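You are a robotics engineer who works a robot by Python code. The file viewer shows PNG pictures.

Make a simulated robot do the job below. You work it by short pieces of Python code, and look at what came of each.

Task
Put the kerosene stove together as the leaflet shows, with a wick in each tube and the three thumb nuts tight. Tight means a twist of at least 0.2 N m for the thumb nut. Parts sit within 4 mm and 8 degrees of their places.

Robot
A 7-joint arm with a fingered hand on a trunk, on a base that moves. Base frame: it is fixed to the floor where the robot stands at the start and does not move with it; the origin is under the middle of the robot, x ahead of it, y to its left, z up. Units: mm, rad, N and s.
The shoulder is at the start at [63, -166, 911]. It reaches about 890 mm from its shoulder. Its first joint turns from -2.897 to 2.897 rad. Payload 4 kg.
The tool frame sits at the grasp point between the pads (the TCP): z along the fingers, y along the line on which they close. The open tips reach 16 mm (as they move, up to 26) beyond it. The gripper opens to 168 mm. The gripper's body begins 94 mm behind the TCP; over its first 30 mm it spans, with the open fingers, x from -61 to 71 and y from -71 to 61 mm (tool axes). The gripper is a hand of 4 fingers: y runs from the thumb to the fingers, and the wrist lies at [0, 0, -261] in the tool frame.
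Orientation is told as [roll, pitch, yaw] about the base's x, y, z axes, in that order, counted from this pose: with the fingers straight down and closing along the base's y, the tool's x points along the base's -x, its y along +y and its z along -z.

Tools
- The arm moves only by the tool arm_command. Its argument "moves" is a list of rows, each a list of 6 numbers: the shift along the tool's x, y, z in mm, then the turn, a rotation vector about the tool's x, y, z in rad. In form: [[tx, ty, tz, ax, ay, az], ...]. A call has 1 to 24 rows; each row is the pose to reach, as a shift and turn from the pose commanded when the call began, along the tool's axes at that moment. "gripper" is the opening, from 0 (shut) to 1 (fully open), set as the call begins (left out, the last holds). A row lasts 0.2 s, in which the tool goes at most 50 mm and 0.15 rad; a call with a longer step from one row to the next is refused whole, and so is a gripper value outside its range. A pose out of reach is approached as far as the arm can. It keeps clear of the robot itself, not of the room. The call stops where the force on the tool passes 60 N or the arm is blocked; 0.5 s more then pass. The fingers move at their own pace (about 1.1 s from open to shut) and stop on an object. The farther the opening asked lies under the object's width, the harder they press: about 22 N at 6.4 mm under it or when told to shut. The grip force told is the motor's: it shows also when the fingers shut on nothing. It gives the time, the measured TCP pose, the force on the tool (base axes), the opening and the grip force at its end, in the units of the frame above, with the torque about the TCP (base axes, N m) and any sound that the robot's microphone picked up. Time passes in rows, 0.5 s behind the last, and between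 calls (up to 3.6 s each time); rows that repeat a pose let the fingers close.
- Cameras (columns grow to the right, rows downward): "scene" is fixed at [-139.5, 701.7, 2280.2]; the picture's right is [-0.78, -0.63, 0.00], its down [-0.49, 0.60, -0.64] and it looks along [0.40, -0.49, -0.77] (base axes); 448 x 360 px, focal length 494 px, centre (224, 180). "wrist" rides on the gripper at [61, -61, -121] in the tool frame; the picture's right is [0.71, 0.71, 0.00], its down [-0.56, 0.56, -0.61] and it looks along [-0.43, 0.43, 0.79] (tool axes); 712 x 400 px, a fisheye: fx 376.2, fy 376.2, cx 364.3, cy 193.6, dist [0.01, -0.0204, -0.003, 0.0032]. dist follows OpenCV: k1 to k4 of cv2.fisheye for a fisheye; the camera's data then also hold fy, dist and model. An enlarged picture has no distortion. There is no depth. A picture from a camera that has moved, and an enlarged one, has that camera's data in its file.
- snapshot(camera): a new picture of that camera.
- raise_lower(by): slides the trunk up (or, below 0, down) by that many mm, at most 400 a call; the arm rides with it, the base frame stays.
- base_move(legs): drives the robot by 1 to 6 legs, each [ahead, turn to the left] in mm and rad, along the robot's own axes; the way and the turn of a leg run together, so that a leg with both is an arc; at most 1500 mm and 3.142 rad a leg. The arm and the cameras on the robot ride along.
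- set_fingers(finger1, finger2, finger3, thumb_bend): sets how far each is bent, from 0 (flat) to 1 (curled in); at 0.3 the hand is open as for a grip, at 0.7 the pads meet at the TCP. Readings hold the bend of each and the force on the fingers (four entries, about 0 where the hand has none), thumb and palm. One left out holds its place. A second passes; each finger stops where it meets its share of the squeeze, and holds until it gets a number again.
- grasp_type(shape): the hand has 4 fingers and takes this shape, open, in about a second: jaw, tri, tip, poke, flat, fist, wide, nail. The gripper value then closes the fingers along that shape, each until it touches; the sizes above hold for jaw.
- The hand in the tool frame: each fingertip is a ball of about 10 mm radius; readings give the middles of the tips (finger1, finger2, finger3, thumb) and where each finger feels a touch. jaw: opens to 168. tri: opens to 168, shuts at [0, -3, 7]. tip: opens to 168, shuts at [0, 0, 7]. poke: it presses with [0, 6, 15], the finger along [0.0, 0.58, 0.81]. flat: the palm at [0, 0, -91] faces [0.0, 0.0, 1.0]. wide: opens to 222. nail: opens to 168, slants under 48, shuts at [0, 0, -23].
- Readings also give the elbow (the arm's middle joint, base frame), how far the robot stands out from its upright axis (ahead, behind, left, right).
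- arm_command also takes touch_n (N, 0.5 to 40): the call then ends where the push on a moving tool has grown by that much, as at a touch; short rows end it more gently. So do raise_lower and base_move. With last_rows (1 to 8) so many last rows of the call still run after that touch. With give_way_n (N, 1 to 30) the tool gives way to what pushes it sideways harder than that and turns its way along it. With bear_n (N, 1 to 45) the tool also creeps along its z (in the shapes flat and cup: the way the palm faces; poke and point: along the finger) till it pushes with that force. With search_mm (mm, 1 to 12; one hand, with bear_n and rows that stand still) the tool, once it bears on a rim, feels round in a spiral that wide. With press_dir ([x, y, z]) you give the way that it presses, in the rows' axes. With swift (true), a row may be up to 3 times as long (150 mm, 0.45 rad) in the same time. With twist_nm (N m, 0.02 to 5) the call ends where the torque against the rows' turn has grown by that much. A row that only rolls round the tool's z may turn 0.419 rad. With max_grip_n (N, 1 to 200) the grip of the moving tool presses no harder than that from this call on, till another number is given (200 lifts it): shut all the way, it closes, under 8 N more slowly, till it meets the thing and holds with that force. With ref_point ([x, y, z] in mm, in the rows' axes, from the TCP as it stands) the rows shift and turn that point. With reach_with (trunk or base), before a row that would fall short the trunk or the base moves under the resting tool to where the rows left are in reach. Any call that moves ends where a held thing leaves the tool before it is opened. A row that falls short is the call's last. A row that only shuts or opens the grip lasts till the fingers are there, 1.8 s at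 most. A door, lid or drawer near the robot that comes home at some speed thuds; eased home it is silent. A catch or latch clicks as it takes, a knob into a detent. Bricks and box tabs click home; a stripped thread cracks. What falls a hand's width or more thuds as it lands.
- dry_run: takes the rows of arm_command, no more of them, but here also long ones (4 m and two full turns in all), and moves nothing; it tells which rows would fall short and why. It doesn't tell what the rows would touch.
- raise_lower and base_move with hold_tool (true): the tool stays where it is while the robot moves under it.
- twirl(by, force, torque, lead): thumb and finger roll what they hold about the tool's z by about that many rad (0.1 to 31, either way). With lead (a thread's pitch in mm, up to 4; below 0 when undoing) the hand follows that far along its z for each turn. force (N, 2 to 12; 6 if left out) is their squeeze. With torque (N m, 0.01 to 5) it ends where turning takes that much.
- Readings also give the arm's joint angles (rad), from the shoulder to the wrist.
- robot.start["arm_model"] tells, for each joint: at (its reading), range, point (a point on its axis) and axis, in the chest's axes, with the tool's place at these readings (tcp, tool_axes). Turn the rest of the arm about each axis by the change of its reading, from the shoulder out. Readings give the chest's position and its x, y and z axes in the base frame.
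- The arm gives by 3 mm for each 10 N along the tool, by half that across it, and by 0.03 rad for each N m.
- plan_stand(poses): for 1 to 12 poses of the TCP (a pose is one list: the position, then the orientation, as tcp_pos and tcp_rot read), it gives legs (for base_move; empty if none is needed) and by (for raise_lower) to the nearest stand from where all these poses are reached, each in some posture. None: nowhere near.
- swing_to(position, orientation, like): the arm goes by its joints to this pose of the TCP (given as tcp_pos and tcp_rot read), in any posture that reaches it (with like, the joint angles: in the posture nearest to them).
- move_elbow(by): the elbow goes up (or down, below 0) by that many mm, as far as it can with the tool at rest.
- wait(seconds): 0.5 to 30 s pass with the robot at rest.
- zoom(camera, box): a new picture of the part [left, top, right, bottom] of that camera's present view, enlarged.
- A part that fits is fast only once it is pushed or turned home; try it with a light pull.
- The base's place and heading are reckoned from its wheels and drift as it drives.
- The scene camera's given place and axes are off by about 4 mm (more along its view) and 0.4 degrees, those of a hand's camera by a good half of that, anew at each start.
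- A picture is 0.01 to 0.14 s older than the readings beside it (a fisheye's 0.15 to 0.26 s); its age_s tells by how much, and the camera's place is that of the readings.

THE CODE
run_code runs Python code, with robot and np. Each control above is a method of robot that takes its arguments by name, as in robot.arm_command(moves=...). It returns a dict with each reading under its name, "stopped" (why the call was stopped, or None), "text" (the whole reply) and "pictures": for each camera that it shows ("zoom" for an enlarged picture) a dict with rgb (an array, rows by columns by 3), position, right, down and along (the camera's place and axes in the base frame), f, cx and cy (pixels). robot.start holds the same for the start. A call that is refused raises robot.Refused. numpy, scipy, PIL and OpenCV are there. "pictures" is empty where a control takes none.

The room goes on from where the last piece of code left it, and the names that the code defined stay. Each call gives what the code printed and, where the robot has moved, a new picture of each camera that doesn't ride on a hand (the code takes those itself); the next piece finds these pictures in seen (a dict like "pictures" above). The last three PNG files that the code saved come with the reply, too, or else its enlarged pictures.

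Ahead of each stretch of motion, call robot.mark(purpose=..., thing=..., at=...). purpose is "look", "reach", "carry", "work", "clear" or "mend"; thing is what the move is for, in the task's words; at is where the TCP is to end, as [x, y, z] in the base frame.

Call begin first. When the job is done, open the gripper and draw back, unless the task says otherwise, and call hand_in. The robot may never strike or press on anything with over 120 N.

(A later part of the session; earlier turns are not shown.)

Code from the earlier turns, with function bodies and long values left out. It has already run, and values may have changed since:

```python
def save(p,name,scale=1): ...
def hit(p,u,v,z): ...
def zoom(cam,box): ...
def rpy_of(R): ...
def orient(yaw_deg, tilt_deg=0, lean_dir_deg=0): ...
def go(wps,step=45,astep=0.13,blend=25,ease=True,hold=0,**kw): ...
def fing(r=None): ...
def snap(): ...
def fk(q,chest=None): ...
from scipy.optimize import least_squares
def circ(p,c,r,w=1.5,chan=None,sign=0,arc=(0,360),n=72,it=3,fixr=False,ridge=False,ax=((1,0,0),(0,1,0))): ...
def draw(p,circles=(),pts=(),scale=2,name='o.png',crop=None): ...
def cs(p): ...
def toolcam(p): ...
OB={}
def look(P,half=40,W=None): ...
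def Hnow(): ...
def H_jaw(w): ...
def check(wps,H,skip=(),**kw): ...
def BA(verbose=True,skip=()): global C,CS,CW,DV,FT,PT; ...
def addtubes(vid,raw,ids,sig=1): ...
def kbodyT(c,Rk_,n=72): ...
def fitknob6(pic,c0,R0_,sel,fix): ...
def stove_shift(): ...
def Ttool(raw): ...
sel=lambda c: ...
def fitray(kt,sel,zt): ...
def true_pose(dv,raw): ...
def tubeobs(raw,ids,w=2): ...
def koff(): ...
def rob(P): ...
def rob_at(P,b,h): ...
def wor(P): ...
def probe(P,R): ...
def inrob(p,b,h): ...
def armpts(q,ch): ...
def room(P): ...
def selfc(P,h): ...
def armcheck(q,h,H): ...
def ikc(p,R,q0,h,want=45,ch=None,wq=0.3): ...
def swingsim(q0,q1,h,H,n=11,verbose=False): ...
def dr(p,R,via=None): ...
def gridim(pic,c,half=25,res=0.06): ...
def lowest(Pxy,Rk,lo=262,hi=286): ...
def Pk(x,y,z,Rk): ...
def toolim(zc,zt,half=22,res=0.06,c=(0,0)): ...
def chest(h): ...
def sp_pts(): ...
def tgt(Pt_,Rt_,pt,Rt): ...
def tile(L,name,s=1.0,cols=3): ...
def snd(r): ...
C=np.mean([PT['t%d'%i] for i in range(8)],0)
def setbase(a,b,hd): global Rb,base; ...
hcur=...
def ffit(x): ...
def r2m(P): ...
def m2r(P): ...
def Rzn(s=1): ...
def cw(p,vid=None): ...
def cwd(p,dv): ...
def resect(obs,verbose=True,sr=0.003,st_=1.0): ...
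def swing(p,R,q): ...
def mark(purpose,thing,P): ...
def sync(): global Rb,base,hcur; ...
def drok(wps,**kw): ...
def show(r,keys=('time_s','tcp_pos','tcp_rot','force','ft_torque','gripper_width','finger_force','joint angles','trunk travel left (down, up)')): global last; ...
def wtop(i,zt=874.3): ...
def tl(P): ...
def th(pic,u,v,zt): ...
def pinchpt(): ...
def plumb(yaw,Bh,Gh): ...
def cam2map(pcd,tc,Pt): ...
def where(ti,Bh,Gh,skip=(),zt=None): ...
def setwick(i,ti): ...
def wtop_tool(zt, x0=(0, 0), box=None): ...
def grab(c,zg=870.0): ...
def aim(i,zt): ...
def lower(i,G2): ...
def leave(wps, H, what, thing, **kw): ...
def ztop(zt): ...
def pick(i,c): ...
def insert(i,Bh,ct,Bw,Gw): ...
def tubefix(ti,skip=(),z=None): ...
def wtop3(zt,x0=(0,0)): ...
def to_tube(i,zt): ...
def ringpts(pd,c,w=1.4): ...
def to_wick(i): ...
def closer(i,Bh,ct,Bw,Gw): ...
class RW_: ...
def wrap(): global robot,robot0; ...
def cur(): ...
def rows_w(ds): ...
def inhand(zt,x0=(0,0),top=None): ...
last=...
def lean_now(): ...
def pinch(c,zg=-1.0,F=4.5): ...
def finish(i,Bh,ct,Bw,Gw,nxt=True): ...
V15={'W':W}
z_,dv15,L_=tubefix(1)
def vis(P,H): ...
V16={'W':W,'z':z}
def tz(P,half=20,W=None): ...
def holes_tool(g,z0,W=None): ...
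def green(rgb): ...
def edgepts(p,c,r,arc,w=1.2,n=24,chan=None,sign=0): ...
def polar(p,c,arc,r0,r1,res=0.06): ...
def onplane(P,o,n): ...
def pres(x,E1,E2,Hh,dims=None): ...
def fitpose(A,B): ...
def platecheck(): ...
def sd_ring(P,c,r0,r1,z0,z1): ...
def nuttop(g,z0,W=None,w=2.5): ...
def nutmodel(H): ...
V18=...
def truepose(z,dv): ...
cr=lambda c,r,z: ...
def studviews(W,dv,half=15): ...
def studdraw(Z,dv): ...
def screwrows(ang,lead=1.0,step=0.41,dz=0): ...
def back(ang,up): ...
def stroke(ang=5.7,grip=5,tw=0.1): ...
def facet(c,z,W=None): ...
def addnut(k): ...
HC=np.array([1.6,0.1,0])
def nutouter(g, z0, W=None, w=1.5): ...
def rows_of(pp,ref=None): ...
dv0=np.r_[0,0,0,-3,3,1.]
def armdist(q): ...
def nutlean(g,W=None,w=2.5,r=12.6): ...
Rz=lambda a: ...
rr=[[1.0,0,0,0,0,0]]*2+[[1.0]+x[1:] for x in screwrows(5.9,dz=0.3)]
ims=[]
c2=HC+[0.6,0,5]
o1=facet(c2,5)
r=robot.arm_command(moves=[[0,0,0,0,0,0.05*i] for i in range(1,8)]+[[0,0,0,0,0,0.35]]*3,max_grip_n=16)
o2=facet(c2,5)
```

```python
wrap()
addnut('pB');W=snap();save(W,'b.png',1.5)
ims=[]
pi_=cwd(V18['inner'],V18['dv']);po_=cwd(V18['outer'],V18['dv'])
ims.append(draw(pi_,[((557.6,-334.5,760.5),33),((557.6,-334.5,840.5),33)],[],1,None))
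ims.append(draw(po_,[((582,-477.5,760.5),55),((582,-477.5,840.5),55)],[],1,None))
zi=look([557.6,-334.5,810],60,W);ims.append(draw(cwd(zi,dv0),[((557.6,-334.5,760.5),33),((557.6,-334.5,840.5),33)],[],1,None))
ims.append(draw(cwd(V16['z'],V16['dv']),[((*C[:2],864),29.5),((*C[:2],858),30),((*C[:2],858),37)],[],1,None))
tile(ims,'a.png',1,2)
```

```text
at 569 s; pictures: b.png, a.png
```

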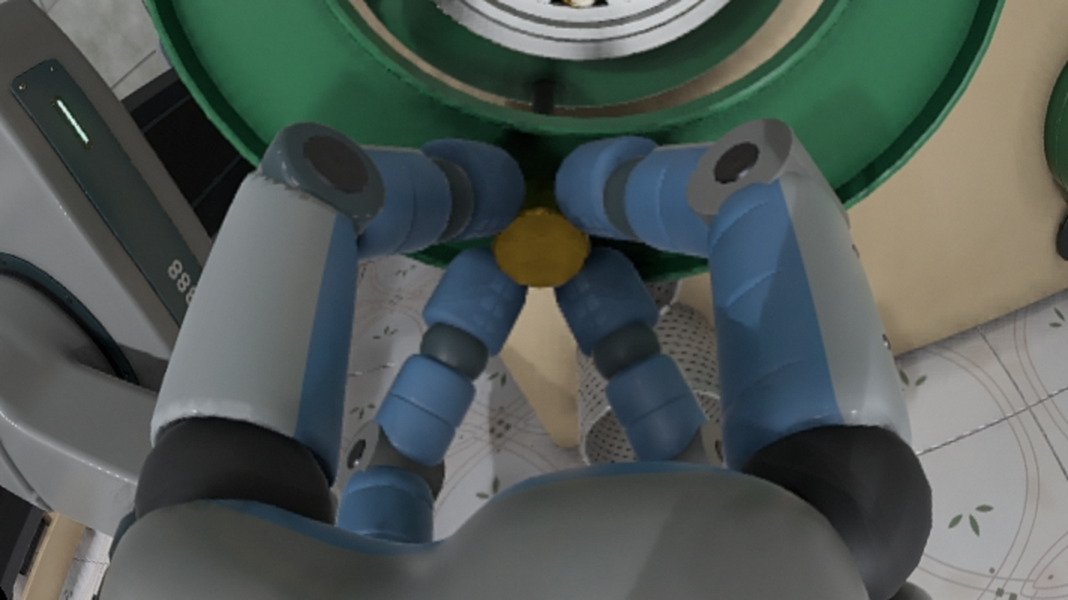

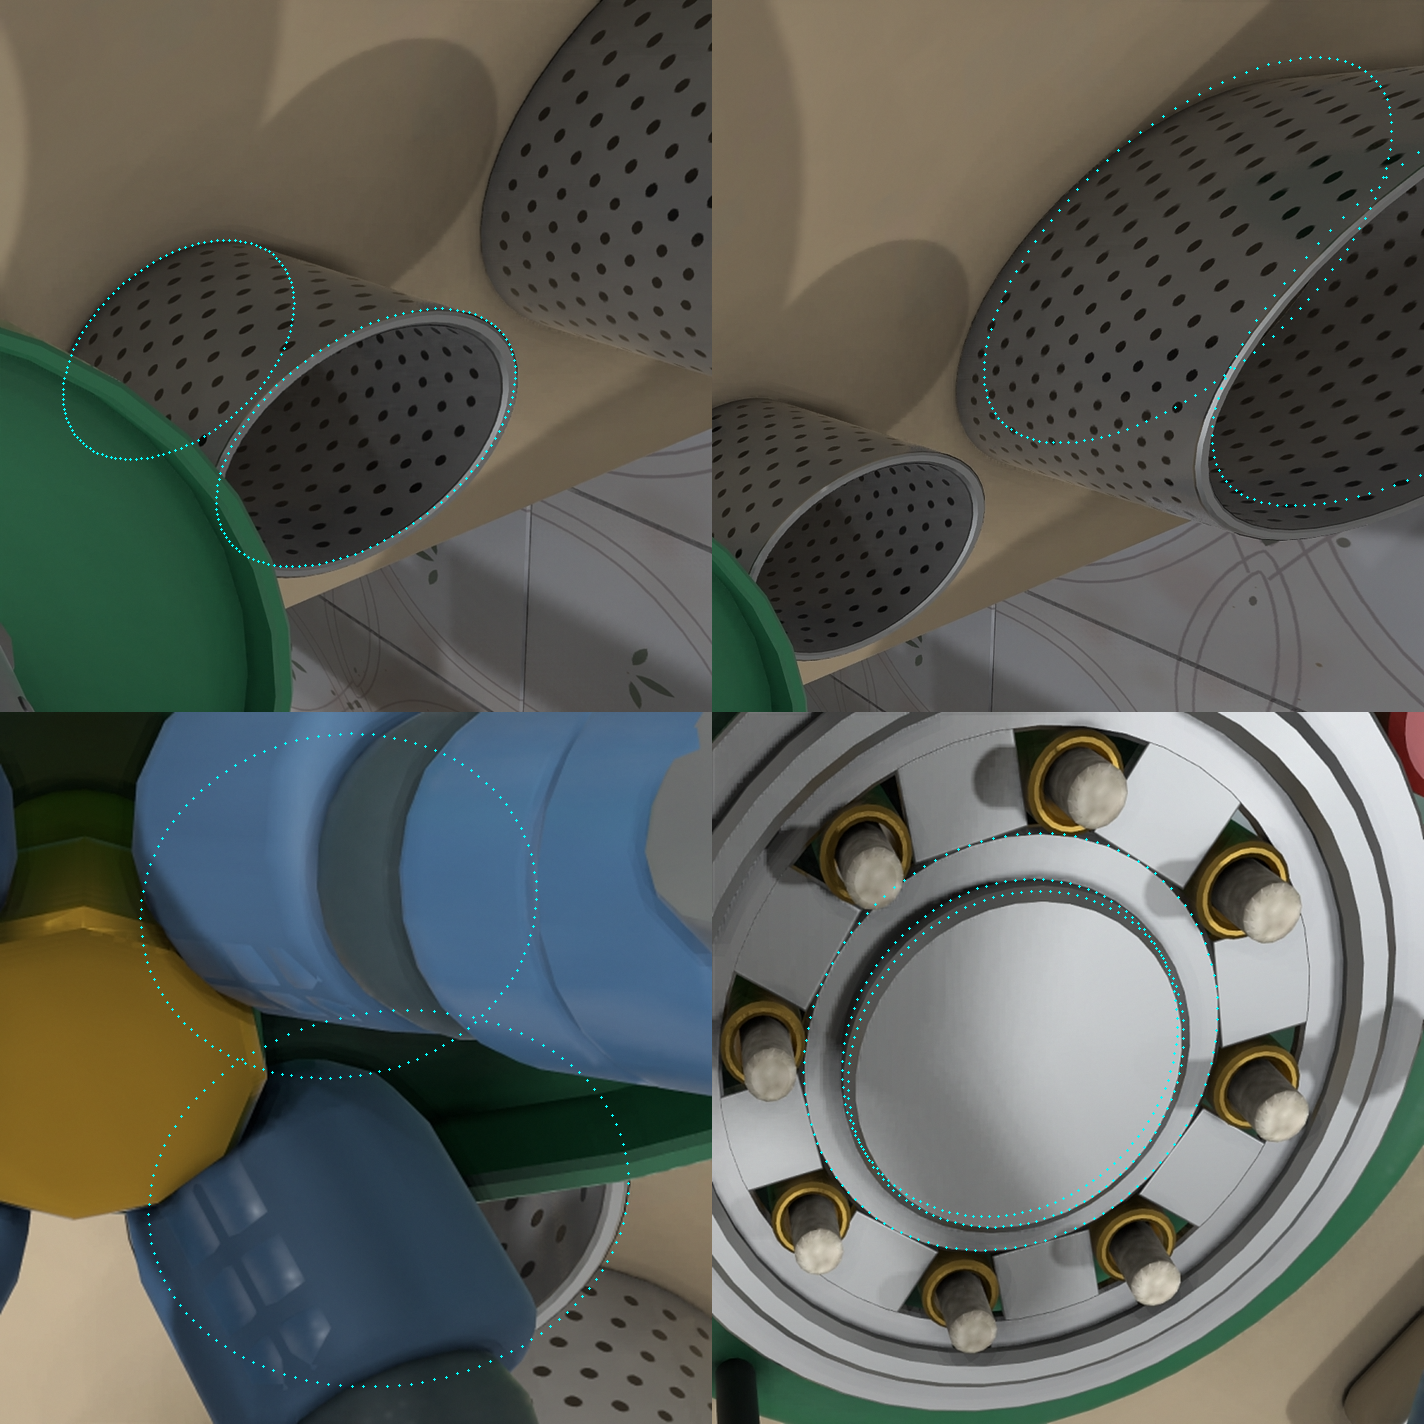

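```python
wrap()
SI=np.array([556.5,-334.5,0]);Rn=orient(-45);Hs_=H_jaw(82+7)
p,R=cur()
wps=[(np.r_[p[:2],992],orient(-136)),(SI+[0,-14,992],orient(-65)),(SI+[0,-10,920],Rn),(SI+[0,-1,872],Rn)]
check(wps+[(SI+[0,0,838],Rn)],Hs_,blend=18,skip=('inner',));drok(wps+[(SI+[0,0,838],Rn)],blend=18,astep=0.14)
mark('clear','thumb nut',np.r_[p[:2],992])
r=robot.arm_command(moves=[[0.]*6],gripper=40/168,max_grip_n=6);show(r)
mark('reach','inner sleeve',SI+[0,0,838])
r=go(wps,blend=18,astep=0.14,hold=1,gripper=82/168);fing()
W=snap();save(W,'a.png',2)
```

```text
[('plate', (12.0, [535.0, -235.0, 962.0])), ('NpB', (22.3, [546.0, -294.0, 992.0]))]
stopped: None | time_s=569.9 tcp_po=[532.5, -233.4, 956.1] tcp_ro=[0.002, -0.001, -2.513] force=[1.1, -0.1, 0.0] ft_tor=[0.02, -0.02, 0.01] grippe=40.9 finger=0.0 joint =[0.693, -1.119, -0.312, 2.403, 0.005, 1.052, 1.592] trunk =[-551.0, 39.0]
stopped: None | time_s=573.5 tcp_po=[554.0, -331.4, 872.3] tcp_ro=[-0.001, 0.003, -0.78] force=[-0.1, -0.1, 0.0] ft_tor=[0.01, 0.0, 0.0] grippe=82.5 finger=0.2 joint =[1.101, -1.216, 0.023, 2.419, -0.002, 0.703, -0.449] trunk =[-551.0, 39.0]
{'gripper_width': 82.5, 'finger_force': 0.2, 'shape': 'jaw', 'bend': [0.51, 0.5, 0.5, 0.5], 'finger forces': [0.1, 0.0, 0.1, 0.1, 0.1, 0.1], 'fingertips': [[49.7, 0.2, 6.8], [-0.6, 50.9, 7.2], [-51.1, 0.1, 7.1], [0.0, -51.3, 6.0]]}
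at 573 s; pictures: scene, a.png
```

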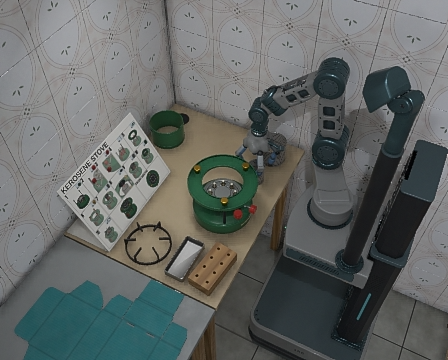

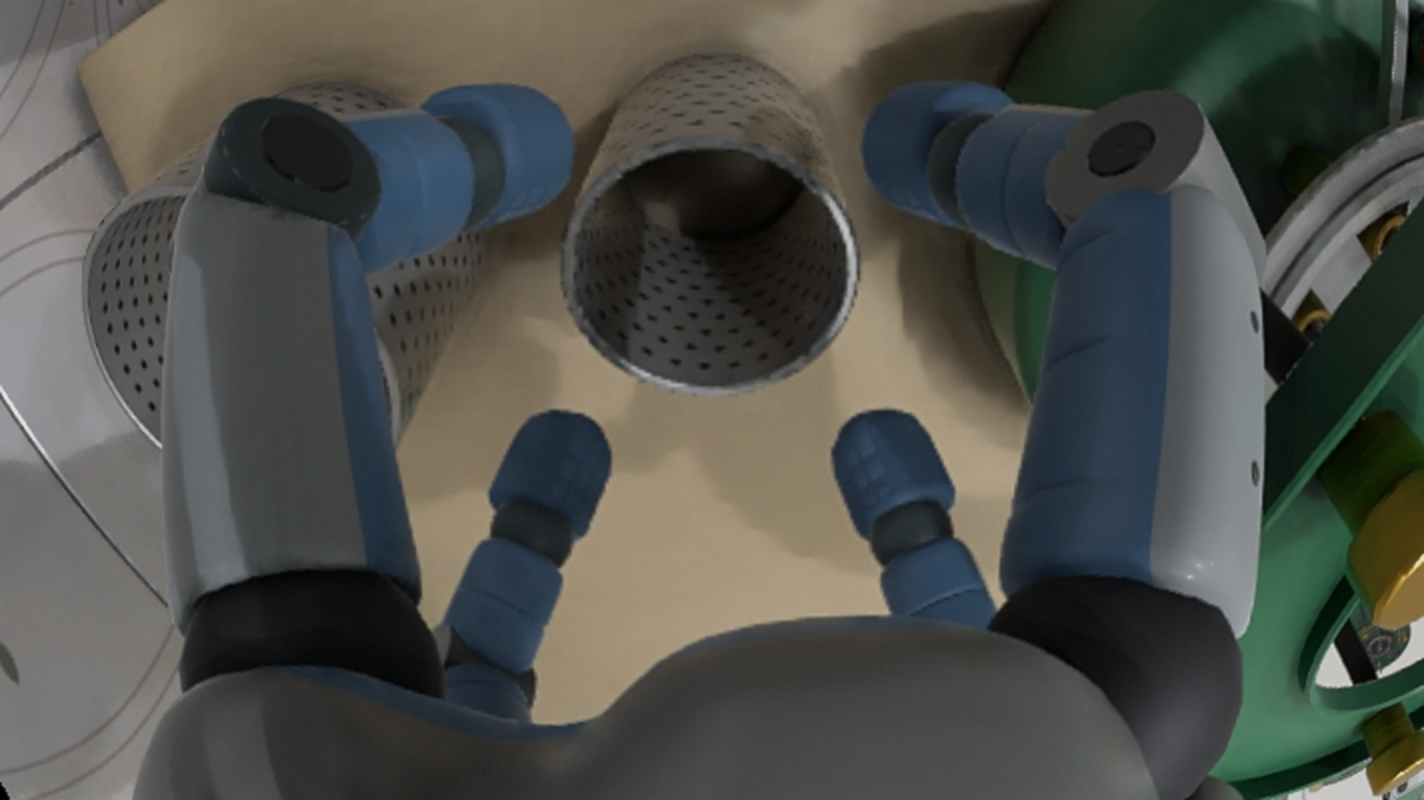

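```python
wrap()
zs=toolcam(zoom('wrist',[260,10,450,205]))
c0=np.array([0.,-2,33.])
ct_,rt_,m,n=circ(zs,c0,33,w=3,it=4,arc=(40,230));print('top',ct_,rt_,m,n)
cb_,rb2,m,n=circ(zs,np.r_[ct_[:2],113.3],33,w=3,it=4,arc=(260,370),fixr=True);print('bot',cb_,rb2,m,n)
zo=toolcam(zoom('wrist',[35,30,255,240]))
SO=np.array([575.,-475,0]);co=tl(SO+[0,0,839]);cob=tl(SO+[0,0,759])
tile([draw(zs,[(ct_,rt_),(cb_,33),(cb_,31)],[],1,None),draw(zo,[(co,55),(cob,55)],[],1,None)],'a.png',1.2,2);V19=dict(W=W,zo=zoom('wrist',[35,30,255,240]),pose=cur())
```

```text
top [-0.65 -2.17 33.  ] 34.74128540312154 0.3162937397957677 65
bot [ -2.    -1.19 113.3 ] 33 0.1760401312592137 69
at 573 s; pictures: a.png
```

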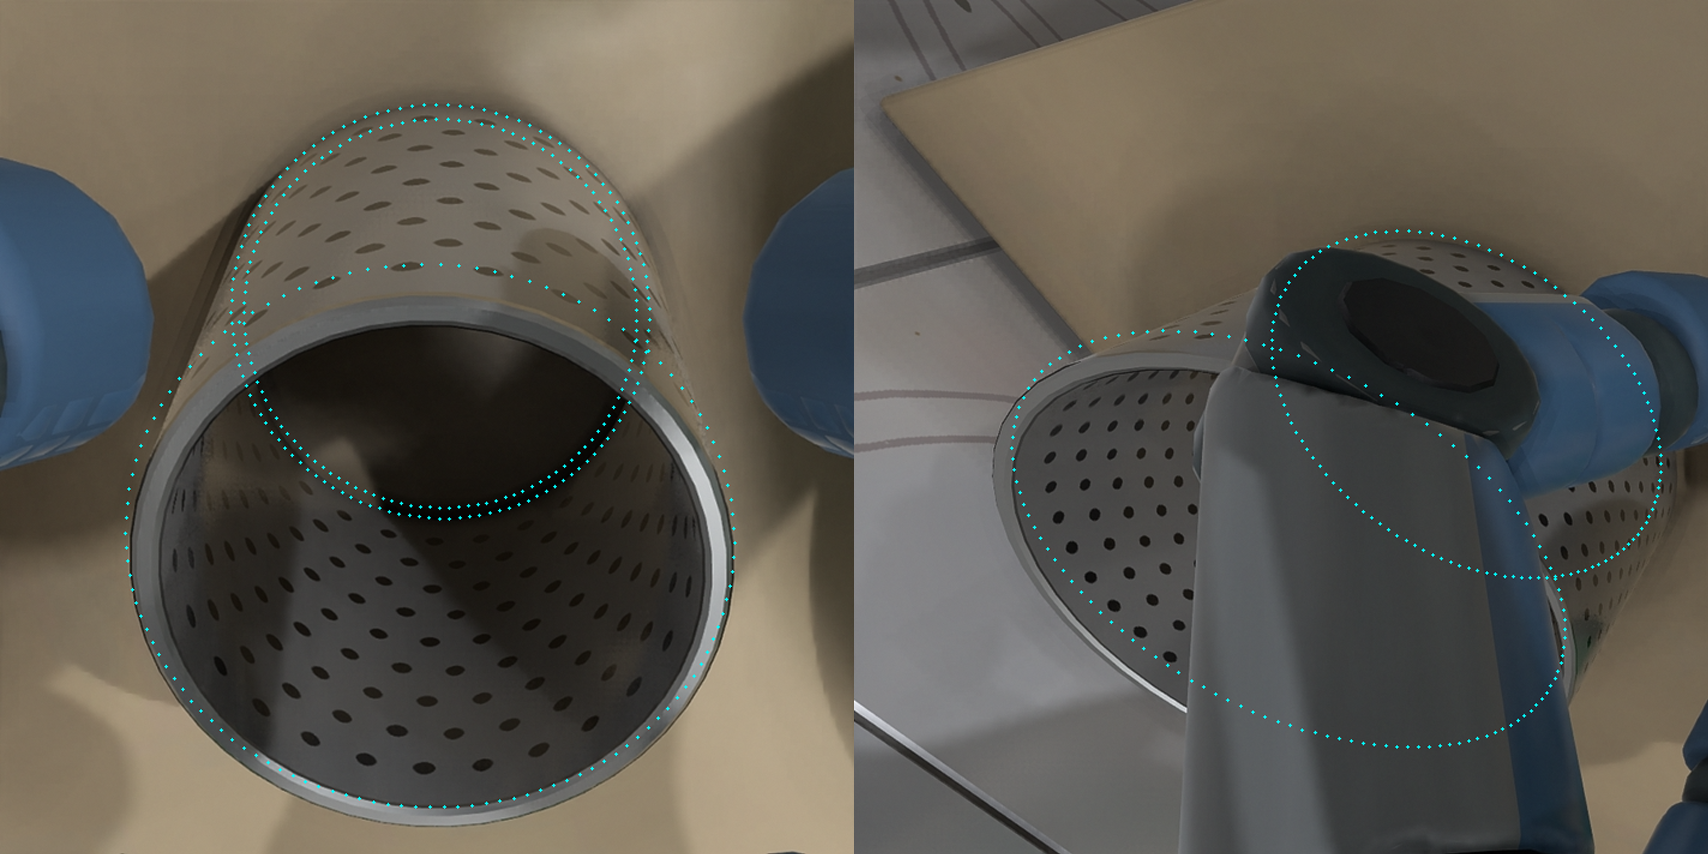

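```python
wrap()
def cfit(P):
    P=np.array(P);s=least_squares(lambda x:np.linalg.norm(P[:,:2]-x[:2],axis=1)-x[2],[*P[:,:2].mean(0),30]);return np.r_[s.x[:2],P[0,2]],s.x[2]
for zt0 in (31,33,35):
    c,r_=cfit([hit(zs,u/1.2,v/1.2,zt0) for u,v in((130,570),(735,570),(440,826),(430,295))])
    c,r_,m,n=circ(zs,c,r_,w=0.7,it=3,arc=(30,240));print(zt0,c.round(2),round(r_,2),round(m,2))
    cb_,rb2,m,n=circ(zs,np.r_[c[:2],113.3],r_,w=2,it=4,arc=(260,370),fixr=True);print('   bot',cb_.round(2),round(m,2))
ct_,rt_,m,n=circ(zs,*cfit([hit(zs,u/1.2,v/1.2,33) for u,v in((130,570),(735,570),(440,826),(430,295))]),w=0.7,it=3,arc=(30,240))
c,r_=cfit([hit(zo,(u-854)/1.2,v/1.2,33) for u,v in((993,465),(1150,351),(1185,712),(1575,680),(1060,610),(1040,375))]);print('outer',c,r_)
p,R=cur();print(p+R@c+[-1.5,2,0])
tile([draw(zs,[(ct_,rt_),(np.r_[ct_[:2],113.3],rt_),(np.r_[ct_[:2],113.3],rt_-3)],[],1,None),draw(zo,[(c,r_),(np.r_[c[:2],113.3],r_)],[],1,None)],'a.png',1.2,2)
```

```text
31 [-1.87 -0.65 31.  ] 34.44 0.03
   bot [ -2.52   0.1  113.3 ] 0.11
33 [-2.73  0.13 33.  ] 34.91 0.03
   bot [ -2.92   0.44 113.3 ] 0.08
35 [-3.6  0.9 35. ] 35.37 0.03
   bot [ -3.53   1.06 113.3 ] 0.11
outer [-122.25  -84.59   33.  ] 59.47877282913536
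[ 581.41 -477.12  839.02]
at 573 s; pictures: a.png
```

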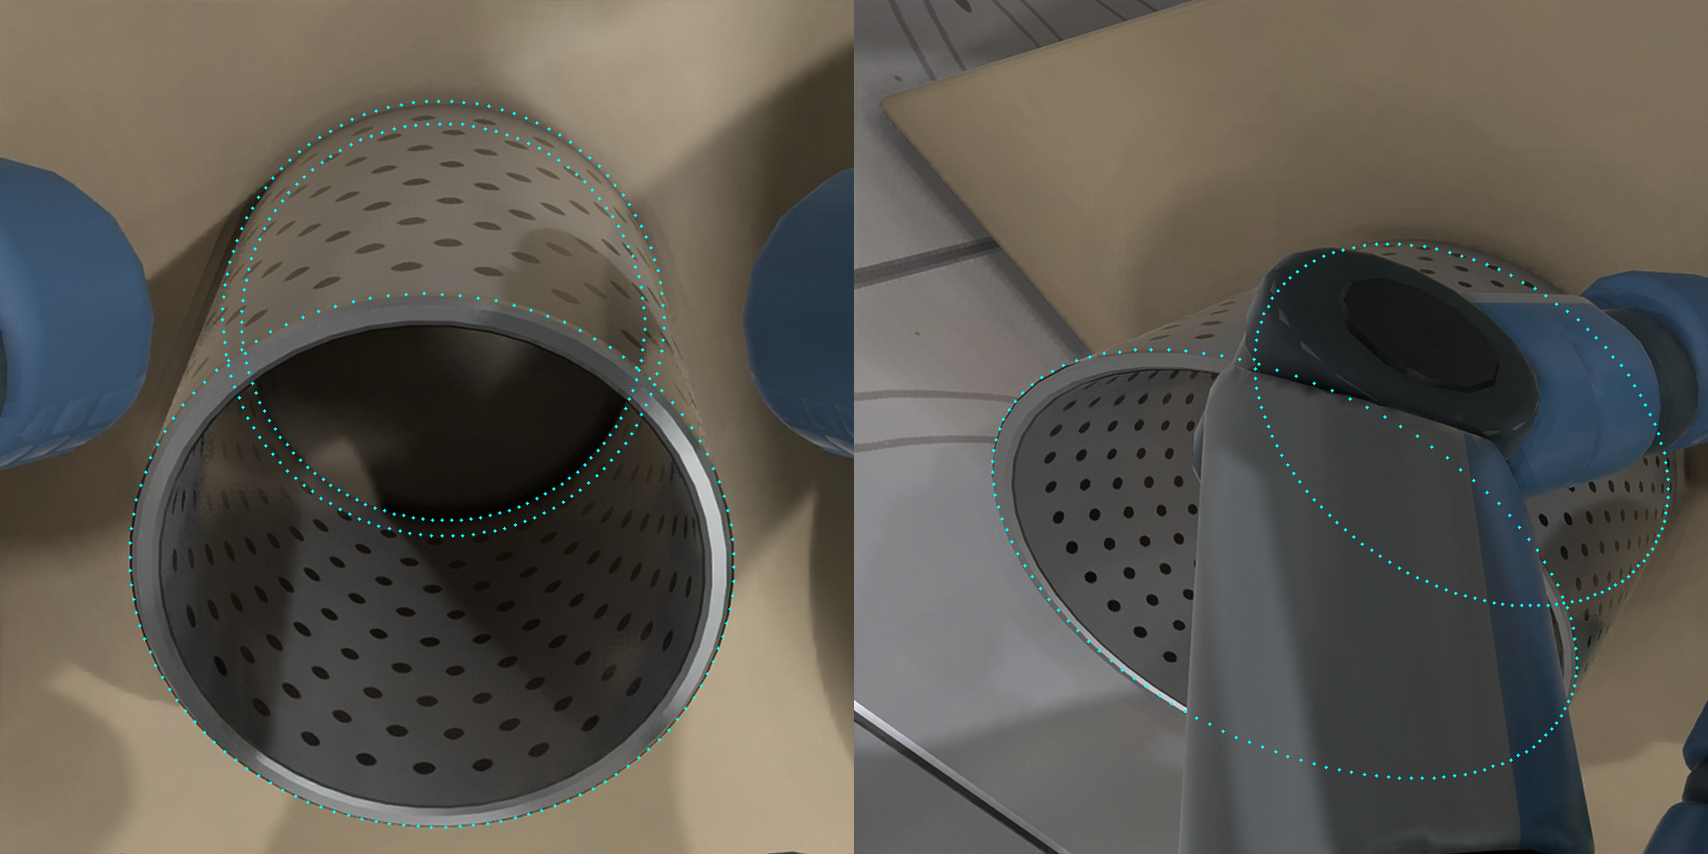

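```python
wrap()
d=np.array([-3.8,-0.4,35])
rr=[[float(d[0]*min(1,2*s)),float(d[1]*min(1,2*s)),float(d[2]*s),0,0,0] for s in(0.25,0.55,0.85,1,1)]
r=robot.arm_command(moves=rr);show(r)
def ringtool(g,r,arc=(100,170),w=1.5,box=(220,20,505,305),chan=None,sign=0,fixr=True):
    zs=toolcam(zoom('wrist',list(box)));return zs
zs=toolcam(zoom('wrist',[230,20,495,285]))
E=np.vstack([edgepts(zs,[1.6,0,-3],34.5,a,2.5,16) for a in((112,158),(25,65),(205,245))])
s=least_squares(lambda x:np.linalg.norm(E[:,:2]-x[:2],axis=1)-x[2],[1.6,0,34.5],loss='cauchy',f_scale=0.2);print(s.x)
tile([draw(zs,[(np.r_[s.x[:2],-3],s.x[2]),(np.r_[s.x[:2],78],s.x[2])],[],1,None)],'a.png',1.3)
```

```text
stopped: None | time_s=574.6 tcp_po=[557.4, -334.8, 836.1] tcp_ro=[-0.001, 0.003, -0.78] force=[-0.2, -1.5, 0.4] ft_tor=[0.02, -0.03, -0.02] grippe=82.5 finger=0.1 joint =[1.166, -1.278, 0.169, 2.396, -0.002, 0.578, -0.45] trunk =[-551.0, 39.0]
[ 3.09 -1.2  33.86]
at 575 s; pictures: scene, a.png
```

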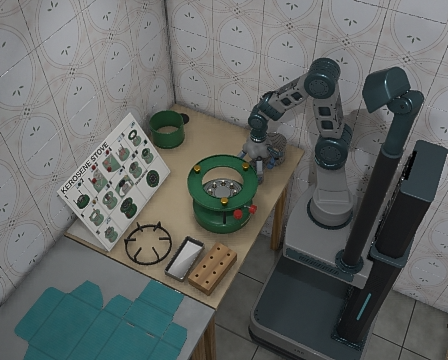

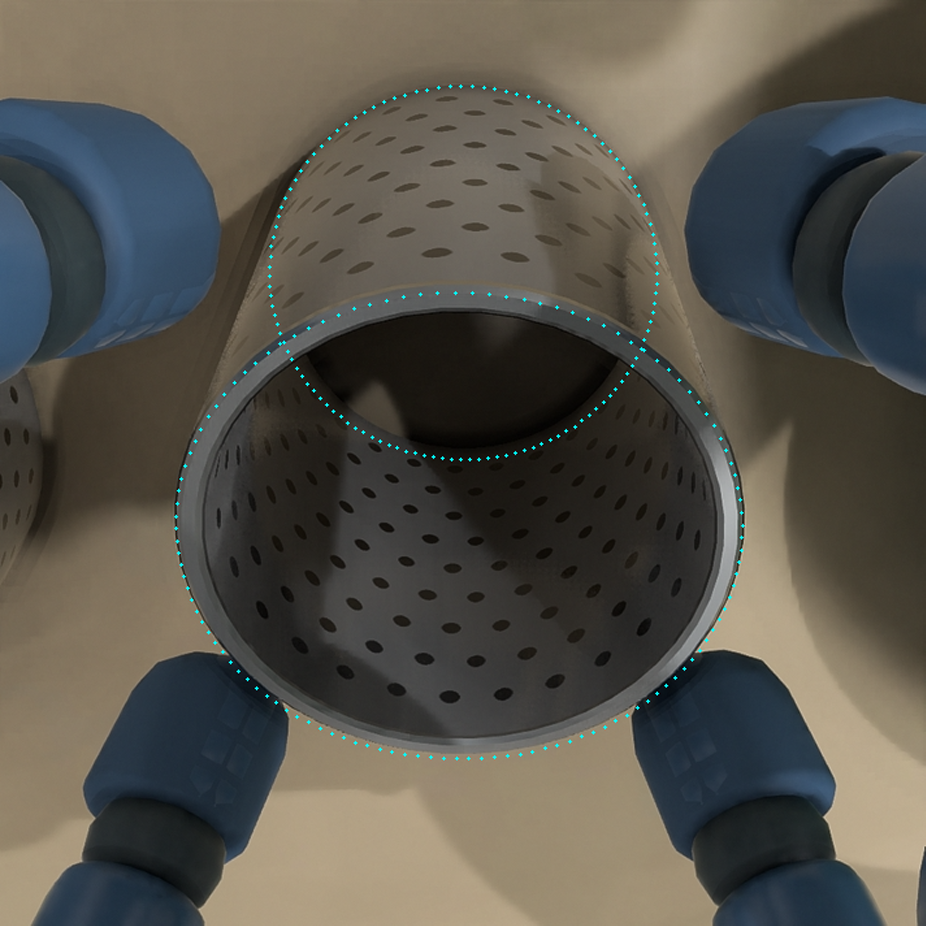

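```python
wrap()
r=robot.arm_command(moves=[[1.2,-1.0,0,0,0,0]]*4,gripper=0,max_grip_n=6);show(r);fing()
zs=toolcam(zoom('wrist',[230,20,495,285]))
tile([draw(zs,[((1.7,0,-1.5),34.4),((1.7,0,78),34.2),((1.7,0,78),31)],[],1,None)],'a.png',1.3)
```

```text
stopped: None | time_s=575.8 tcp_po=[556.7, -336.5, 836.1] tcp_ro=[-0.001, 0.003, -0.782] force=[0.6, 0.0, 0.0] ft_tor=[-0.05, -0.02, 0.0] grippe=65.9 finger=6.2 joint =[1.166, -1.279, 0.166, 2.402, -0.002, 0.576, -0.449] trunk =[-551.0, 39.0]
{'gripper_width': 65.9, 'finger_force': 6.2, 'shape': 'jaw', 'bend': [0.55, 0.55, 0.54, 0.54], 'finger forces': [4.8, 5.3, 5.0, 0.0, 5.6, 0.1], 'fingertips': [[41.9, 0.2, 6.3], [-0.3, 41.2, 7.0], [-41.6, -0.3, 6.0], [-0.6, -41.0, 6.0]], 'touch': [[34.0, 1.1, 5.6], [-0.8, 34.7, 6.9], [-35.3, -0.7, 7.7], [0.0, -33.7, 6.0]]}
at 576 s; pictures: scene, a.png
```

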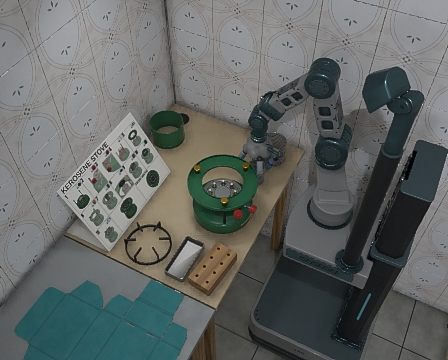

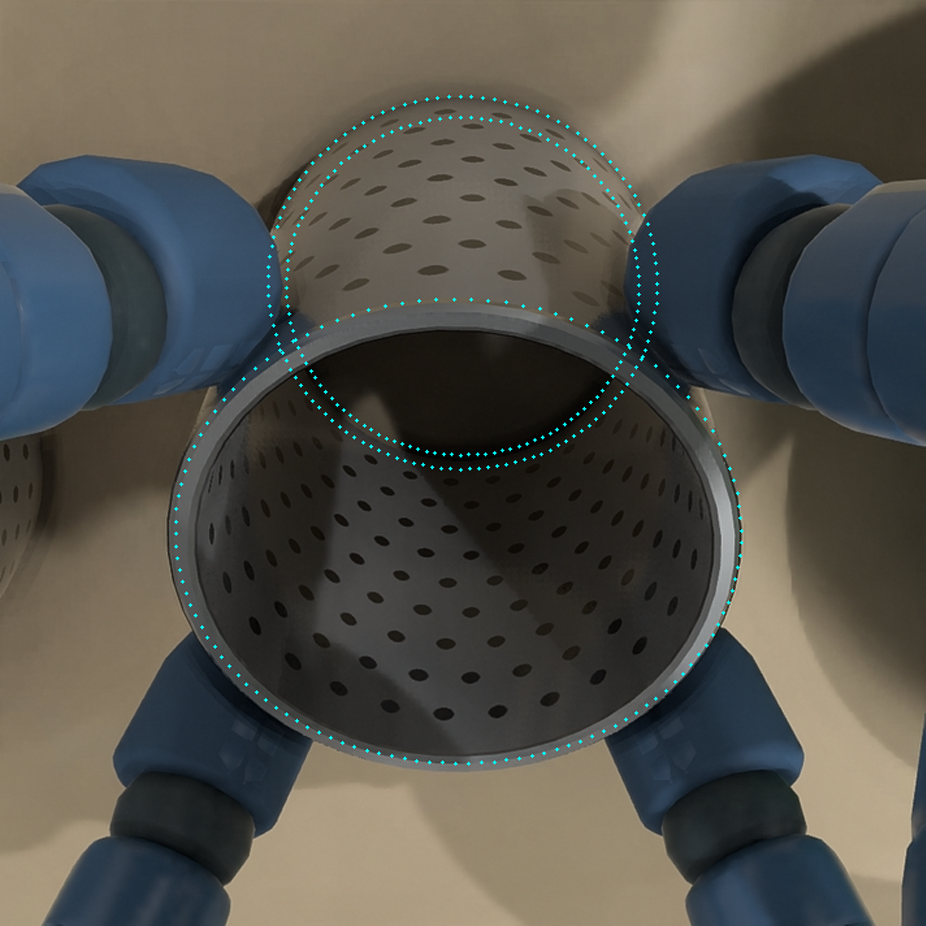

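```python
wrap()
def ringmodel(r,z0,z1,t=2,n=24):return np.array([[(r-t)*np.cos(a),(r-t)*np.sin(a),z,t] for a in np.linspace(0,2*np.pi,n,endpoint=False) for z in np.linspace(z0+t,z1-t,5)])
OB.pop('inner',None)
p,R=cur();Rs=orient(-35);SB=np.array([1.5,-0.1,77.]);T=np.r_[C[:2]-(Rs@SB)[:2]+[1.5,-2.5],0]
wps=[(p+[0,-8,50],R),(p+[0,-8,214],R),(T+[0,0,1050],Rs),(T+[0,0,968],Rs)]
Hh=np.vstack([H_jaw(72),ringmodel(34.5,-3,77,n=48)])
drok(wps+[(T+[0,0,930],Rs)],blend=25);check(wps,Hh,blend=25,skip=('table',))
mark('carry','inner sleeve',T+[0,0,935])
r=go(wps,blend=25,hold=1,step=42,max_grip_n=7);fing()
W=snap();save(W,'a.png',2)
```

```text
[('in0', (13.5, [563.0, -139.0, 968.0])), ('NpB', (19.0, [561.0, -214.0, 1050.0])), ('plate', (23.2, [559.0, -339.0, 843.0]))]
stopped: None | time_s=579.1 tcp_po=[560.1, -136.6, 968.5] tcp_ro=[0.006, 0.001, -0.603] force=[0.0, -0.3, -0.9] ft_tor=[0.01, 0.06, 0.0] grippe=65.8 finger=6.8 joint =[0.775, -1.4, 0.035, 2.012, 0.0, 1.089, -0.115] trunk =[-551.0, 39.0]
{'gripper_width': 65.8, 'finger_force': 6.8, 'shape': 'jaw', 'bend': [0.55, 0.55, 0.55, 0.54], 'finger forces': [5.3, 6.1, 5.9, 0.0, 5.4, 0.0], 'fingertips': [[40.4, 0.1, 6.9], [-0.3, 41.2, 7.0], [-41.6, -0.3, 6.0], [-0.6, -41.0, 6.0]], 'touch': [[34.9, 1.0, 6.3], [-0.9, 35.2, 6.7], [-35.6, -1.3, 6.2], [1.1, -34.0, 6.3]]}
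at 579 s; pictures: scene, a.png
```

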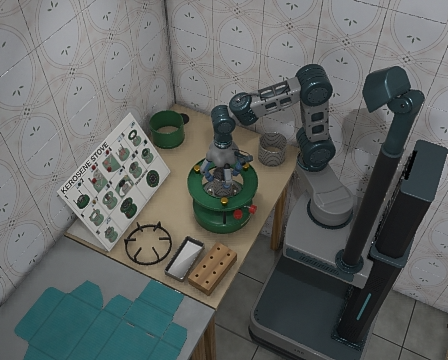

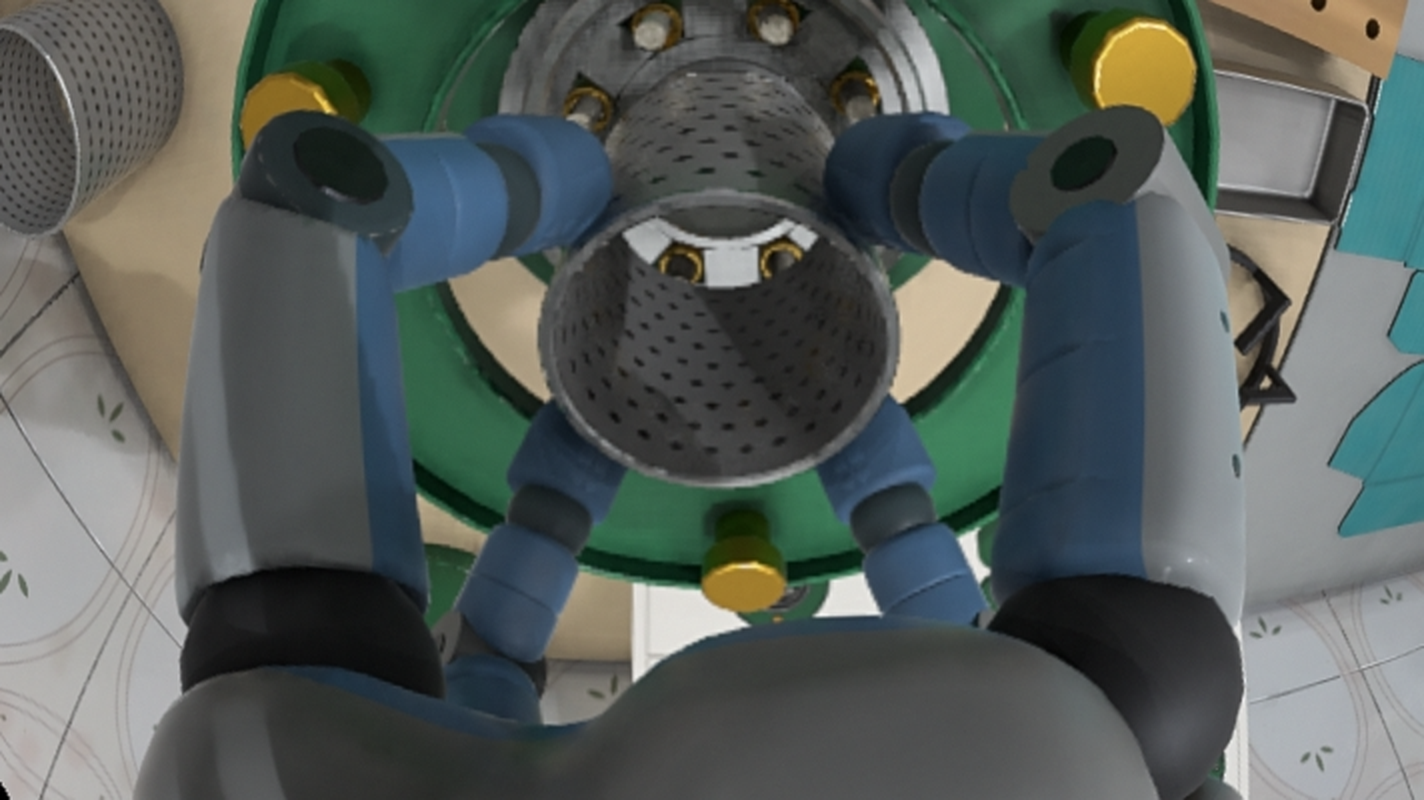

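```python
wrap()
z_,dv,L_=tubefix(1,skip=(0,5));pt,Rt=truepose(z_,dv);print(pt,np.round(rpy_of(Rt),4))
zs=toolcam(zoom('wrist',[265,5,455,195]))
E=edgepts(zs,SB,31,(105,165),2,30);print((np.linalg.norm(E[:,:2]-SB[:2],axis=1)).round(1))
E2_=edgepts(zs,SB,34.3,(275,355),2,30);print((np.linalg.norm(E2_[:,:2]-SB[:2],axis=1)).round(1))
im=draw(zs,[(SB,34.3),(SB,31)]+[((PT['t%d'%i]-pt)@Rt,6) for i in range(8)],[],1,None)
print('foot - C',(pt+Rt@SB-C).round(2))
tile([im]+[look(np.r_[PT[k][:2],938],35,W) for k in('pA','pB','pC')],'a.png',1,2)
```

```text
rims [0, 46, 48, 48, 40, 0, 43, 50] dv [-0.   0.7  0.1] [-2.08  0.88  0.18] mad 0.26
[ 561.44 -136.88  969.  ] [ 0.01  0.   -0.6 ]
[31.3 31.3 30.6 29.1 31.4 31.6 31.6 31.6 31.6 31.7 31.7 31.7 31.7 31.8 31.8 31.8 31.8 31.8 31.8 31.  31.2 31.6 30.7 31.5 31.  31.  31.5 31.9 31.8]
[34.7 34.6 33.1 34.7 35.9 34.4 34.4 34.4 34.5 34.8 32.5 32.6 34.2 34.2 34.3 35.  32.4 32.5 34.6 34.6 34.9 35.9 35.7 35.3 34.9 34.6 34.1]
foot - C [ 0.64 -0.12 29.66]
at 579 s; pictures: a.png
```

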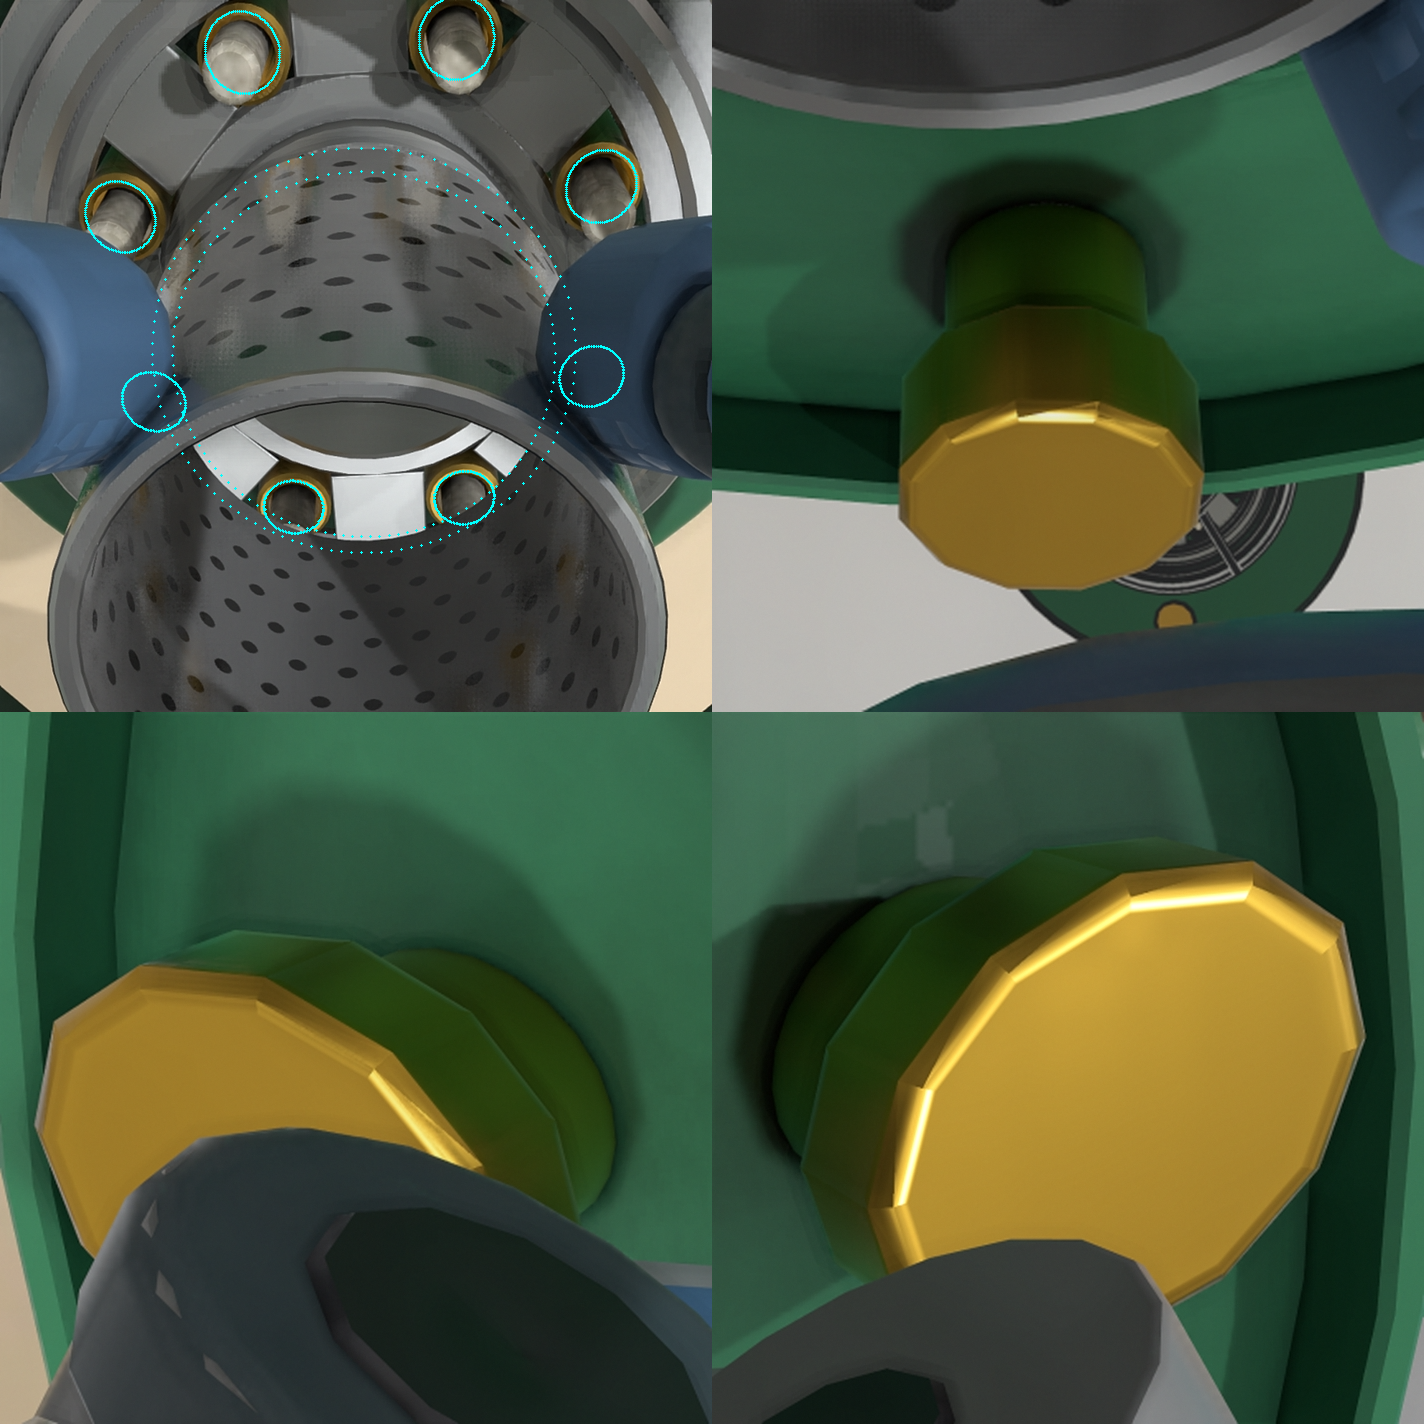

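```python
wrap()
c=np.array([-0.5,0.1,0])
r=robot.arm_command(moves=rows_w([c+[0,0,-d] for d in (5,10,15,20,24,27,29.5,32,34,36,38)]),touch_n=3);show(r);fing();print(r['text'].split('\n')[-1])
z_,dv,L_=tubefix(1,skip=(0,5,6,7));pt,Rt=truepose(z_,dv);print('foot - C',(pt+Rt@SB-C).round(2))
zs=toolcam(zoom('wrist',[245,0,475,230]))
tile([draw(zs,[(SB,34.3),(SB,31),((1.3,-0.3,-3),34.4)],[],1,None)],'a.png',1.4)
```

```text
stopped: stopped in row 10: the force on the tool changed by as much  | time_s=581.7 tcp_po=[561.5, -138.4, 936.7] tcp_ro=[0.006, 0.001, -0.603] force=[0.6, 1.0, 0.8] ft_tor=[-0.01, 0.01, -0.01] grippe=65.3 finger=6.9 joint =[0.777, -1.403, 0.086, 2.072, 0.0, 0.977, -0.115] trunk =[-552.0, 38.0]
{'gripper_width': 65.3, 'finger_force': 6.9, 'shape': 'jaw', 'bend': [0.55, 0.55, 0.55, 0.54], 'finger forces': [6.5, 6.4, 6.4, 0.0, 5.8, 0.1], 'fingertips': [[41.0, -0.1, 6.4], [-0.3, 41.2, 7.0], [-41.6, -0.3, 6.0], [-0.6, -41.0, 6.0]], 'touch': [[33.9, 0.9, 5.5], [-1.7, 35.0, 7.5], [-35.4, -0.7, 5.8], [0.8, -33.4, 5.7]]}
stopped in row 10: the force on the tool changed by as much as was asked; the commanded pose now lies on the row's line, as far along as the tool got
rims [0, 0, 48, 46, 14, 0, 0, 0] dv [ 0.   0.1 -0.2] [-1.72  0.28  0.17] mad 0.26
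foot - C [ 0.53 -0.9  -2.28]
at 582 s; pictures: scene, a.png
```

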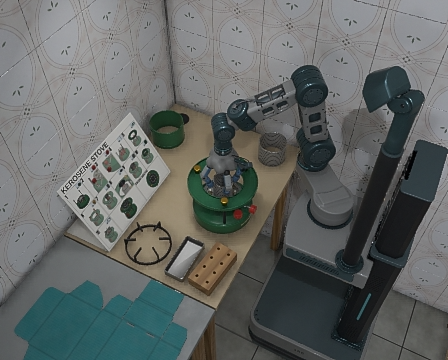

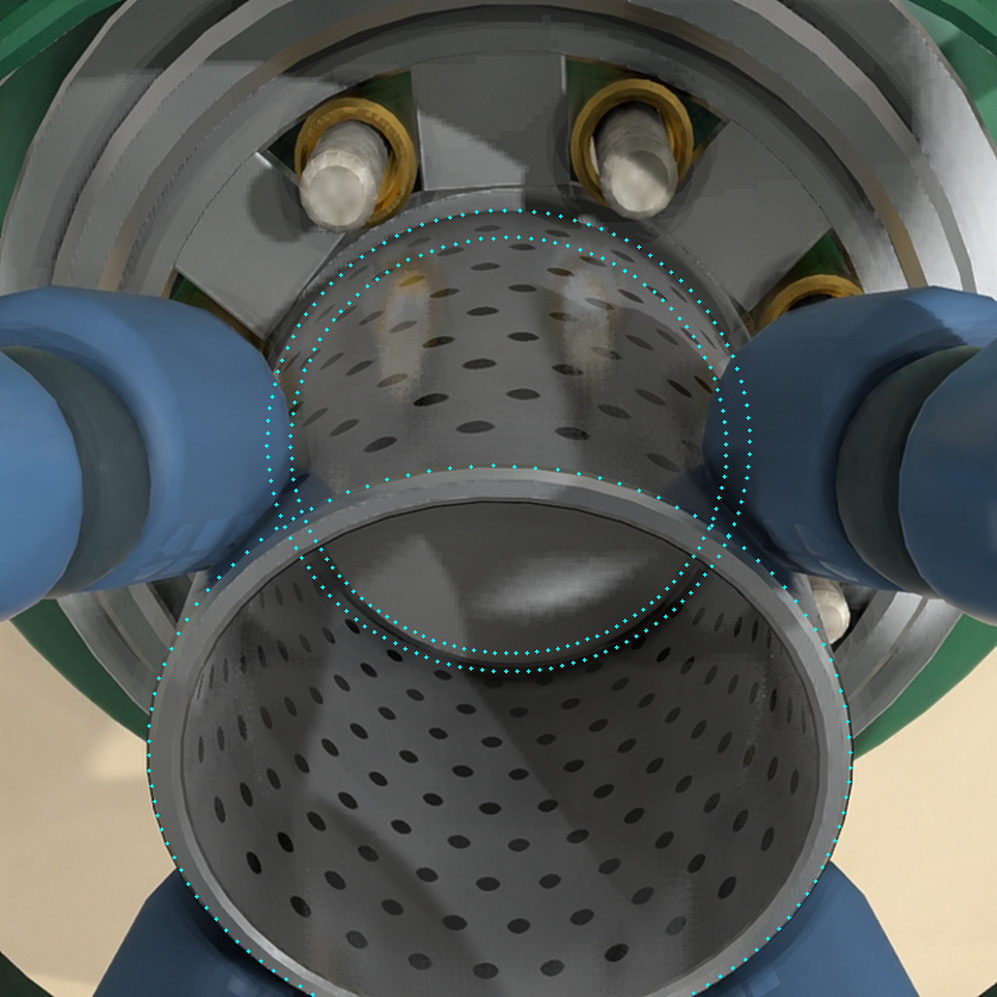

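```python
wrap();sync()
ps_=cwd(V15['spr'],dv15);pd_=cwd(V15['drum'],dv15)
q=np.array(last['joint angles']);pp,RR,pts,axs=fk(q,chest(hcur));print(np.round(pts,0),hcur)
zsn=zoom('scene',[270,110,370,240]);pz=cs(zsn)
im1=draw(pz,[(np.r_[pts[1][:2],z],r_) for z,r_ in((902,75),(960,60),(1000,60))]+[(np.r_[pts[0][:2],900],80)],[],1,None)
tile([im1,V15['spr'],V15['drum']],'a.png',1,2);print(V15['spr']['rgb'].shape,V15['drum']['rgb'].shape)
```

```text
[[ 212. -289.  907.]
 [ 353. -376.  987.]
 [ 353. -376. 1067.]
 [ 391. -332. 1325.]
 [ 521. -185. 1237.]
 [ 562. -138. 1196.]
 [ 562. -138. 1126.]] -33.0
(712, 712, 3) (712, 712, 3)
at 582 s; pictures: a.png
```

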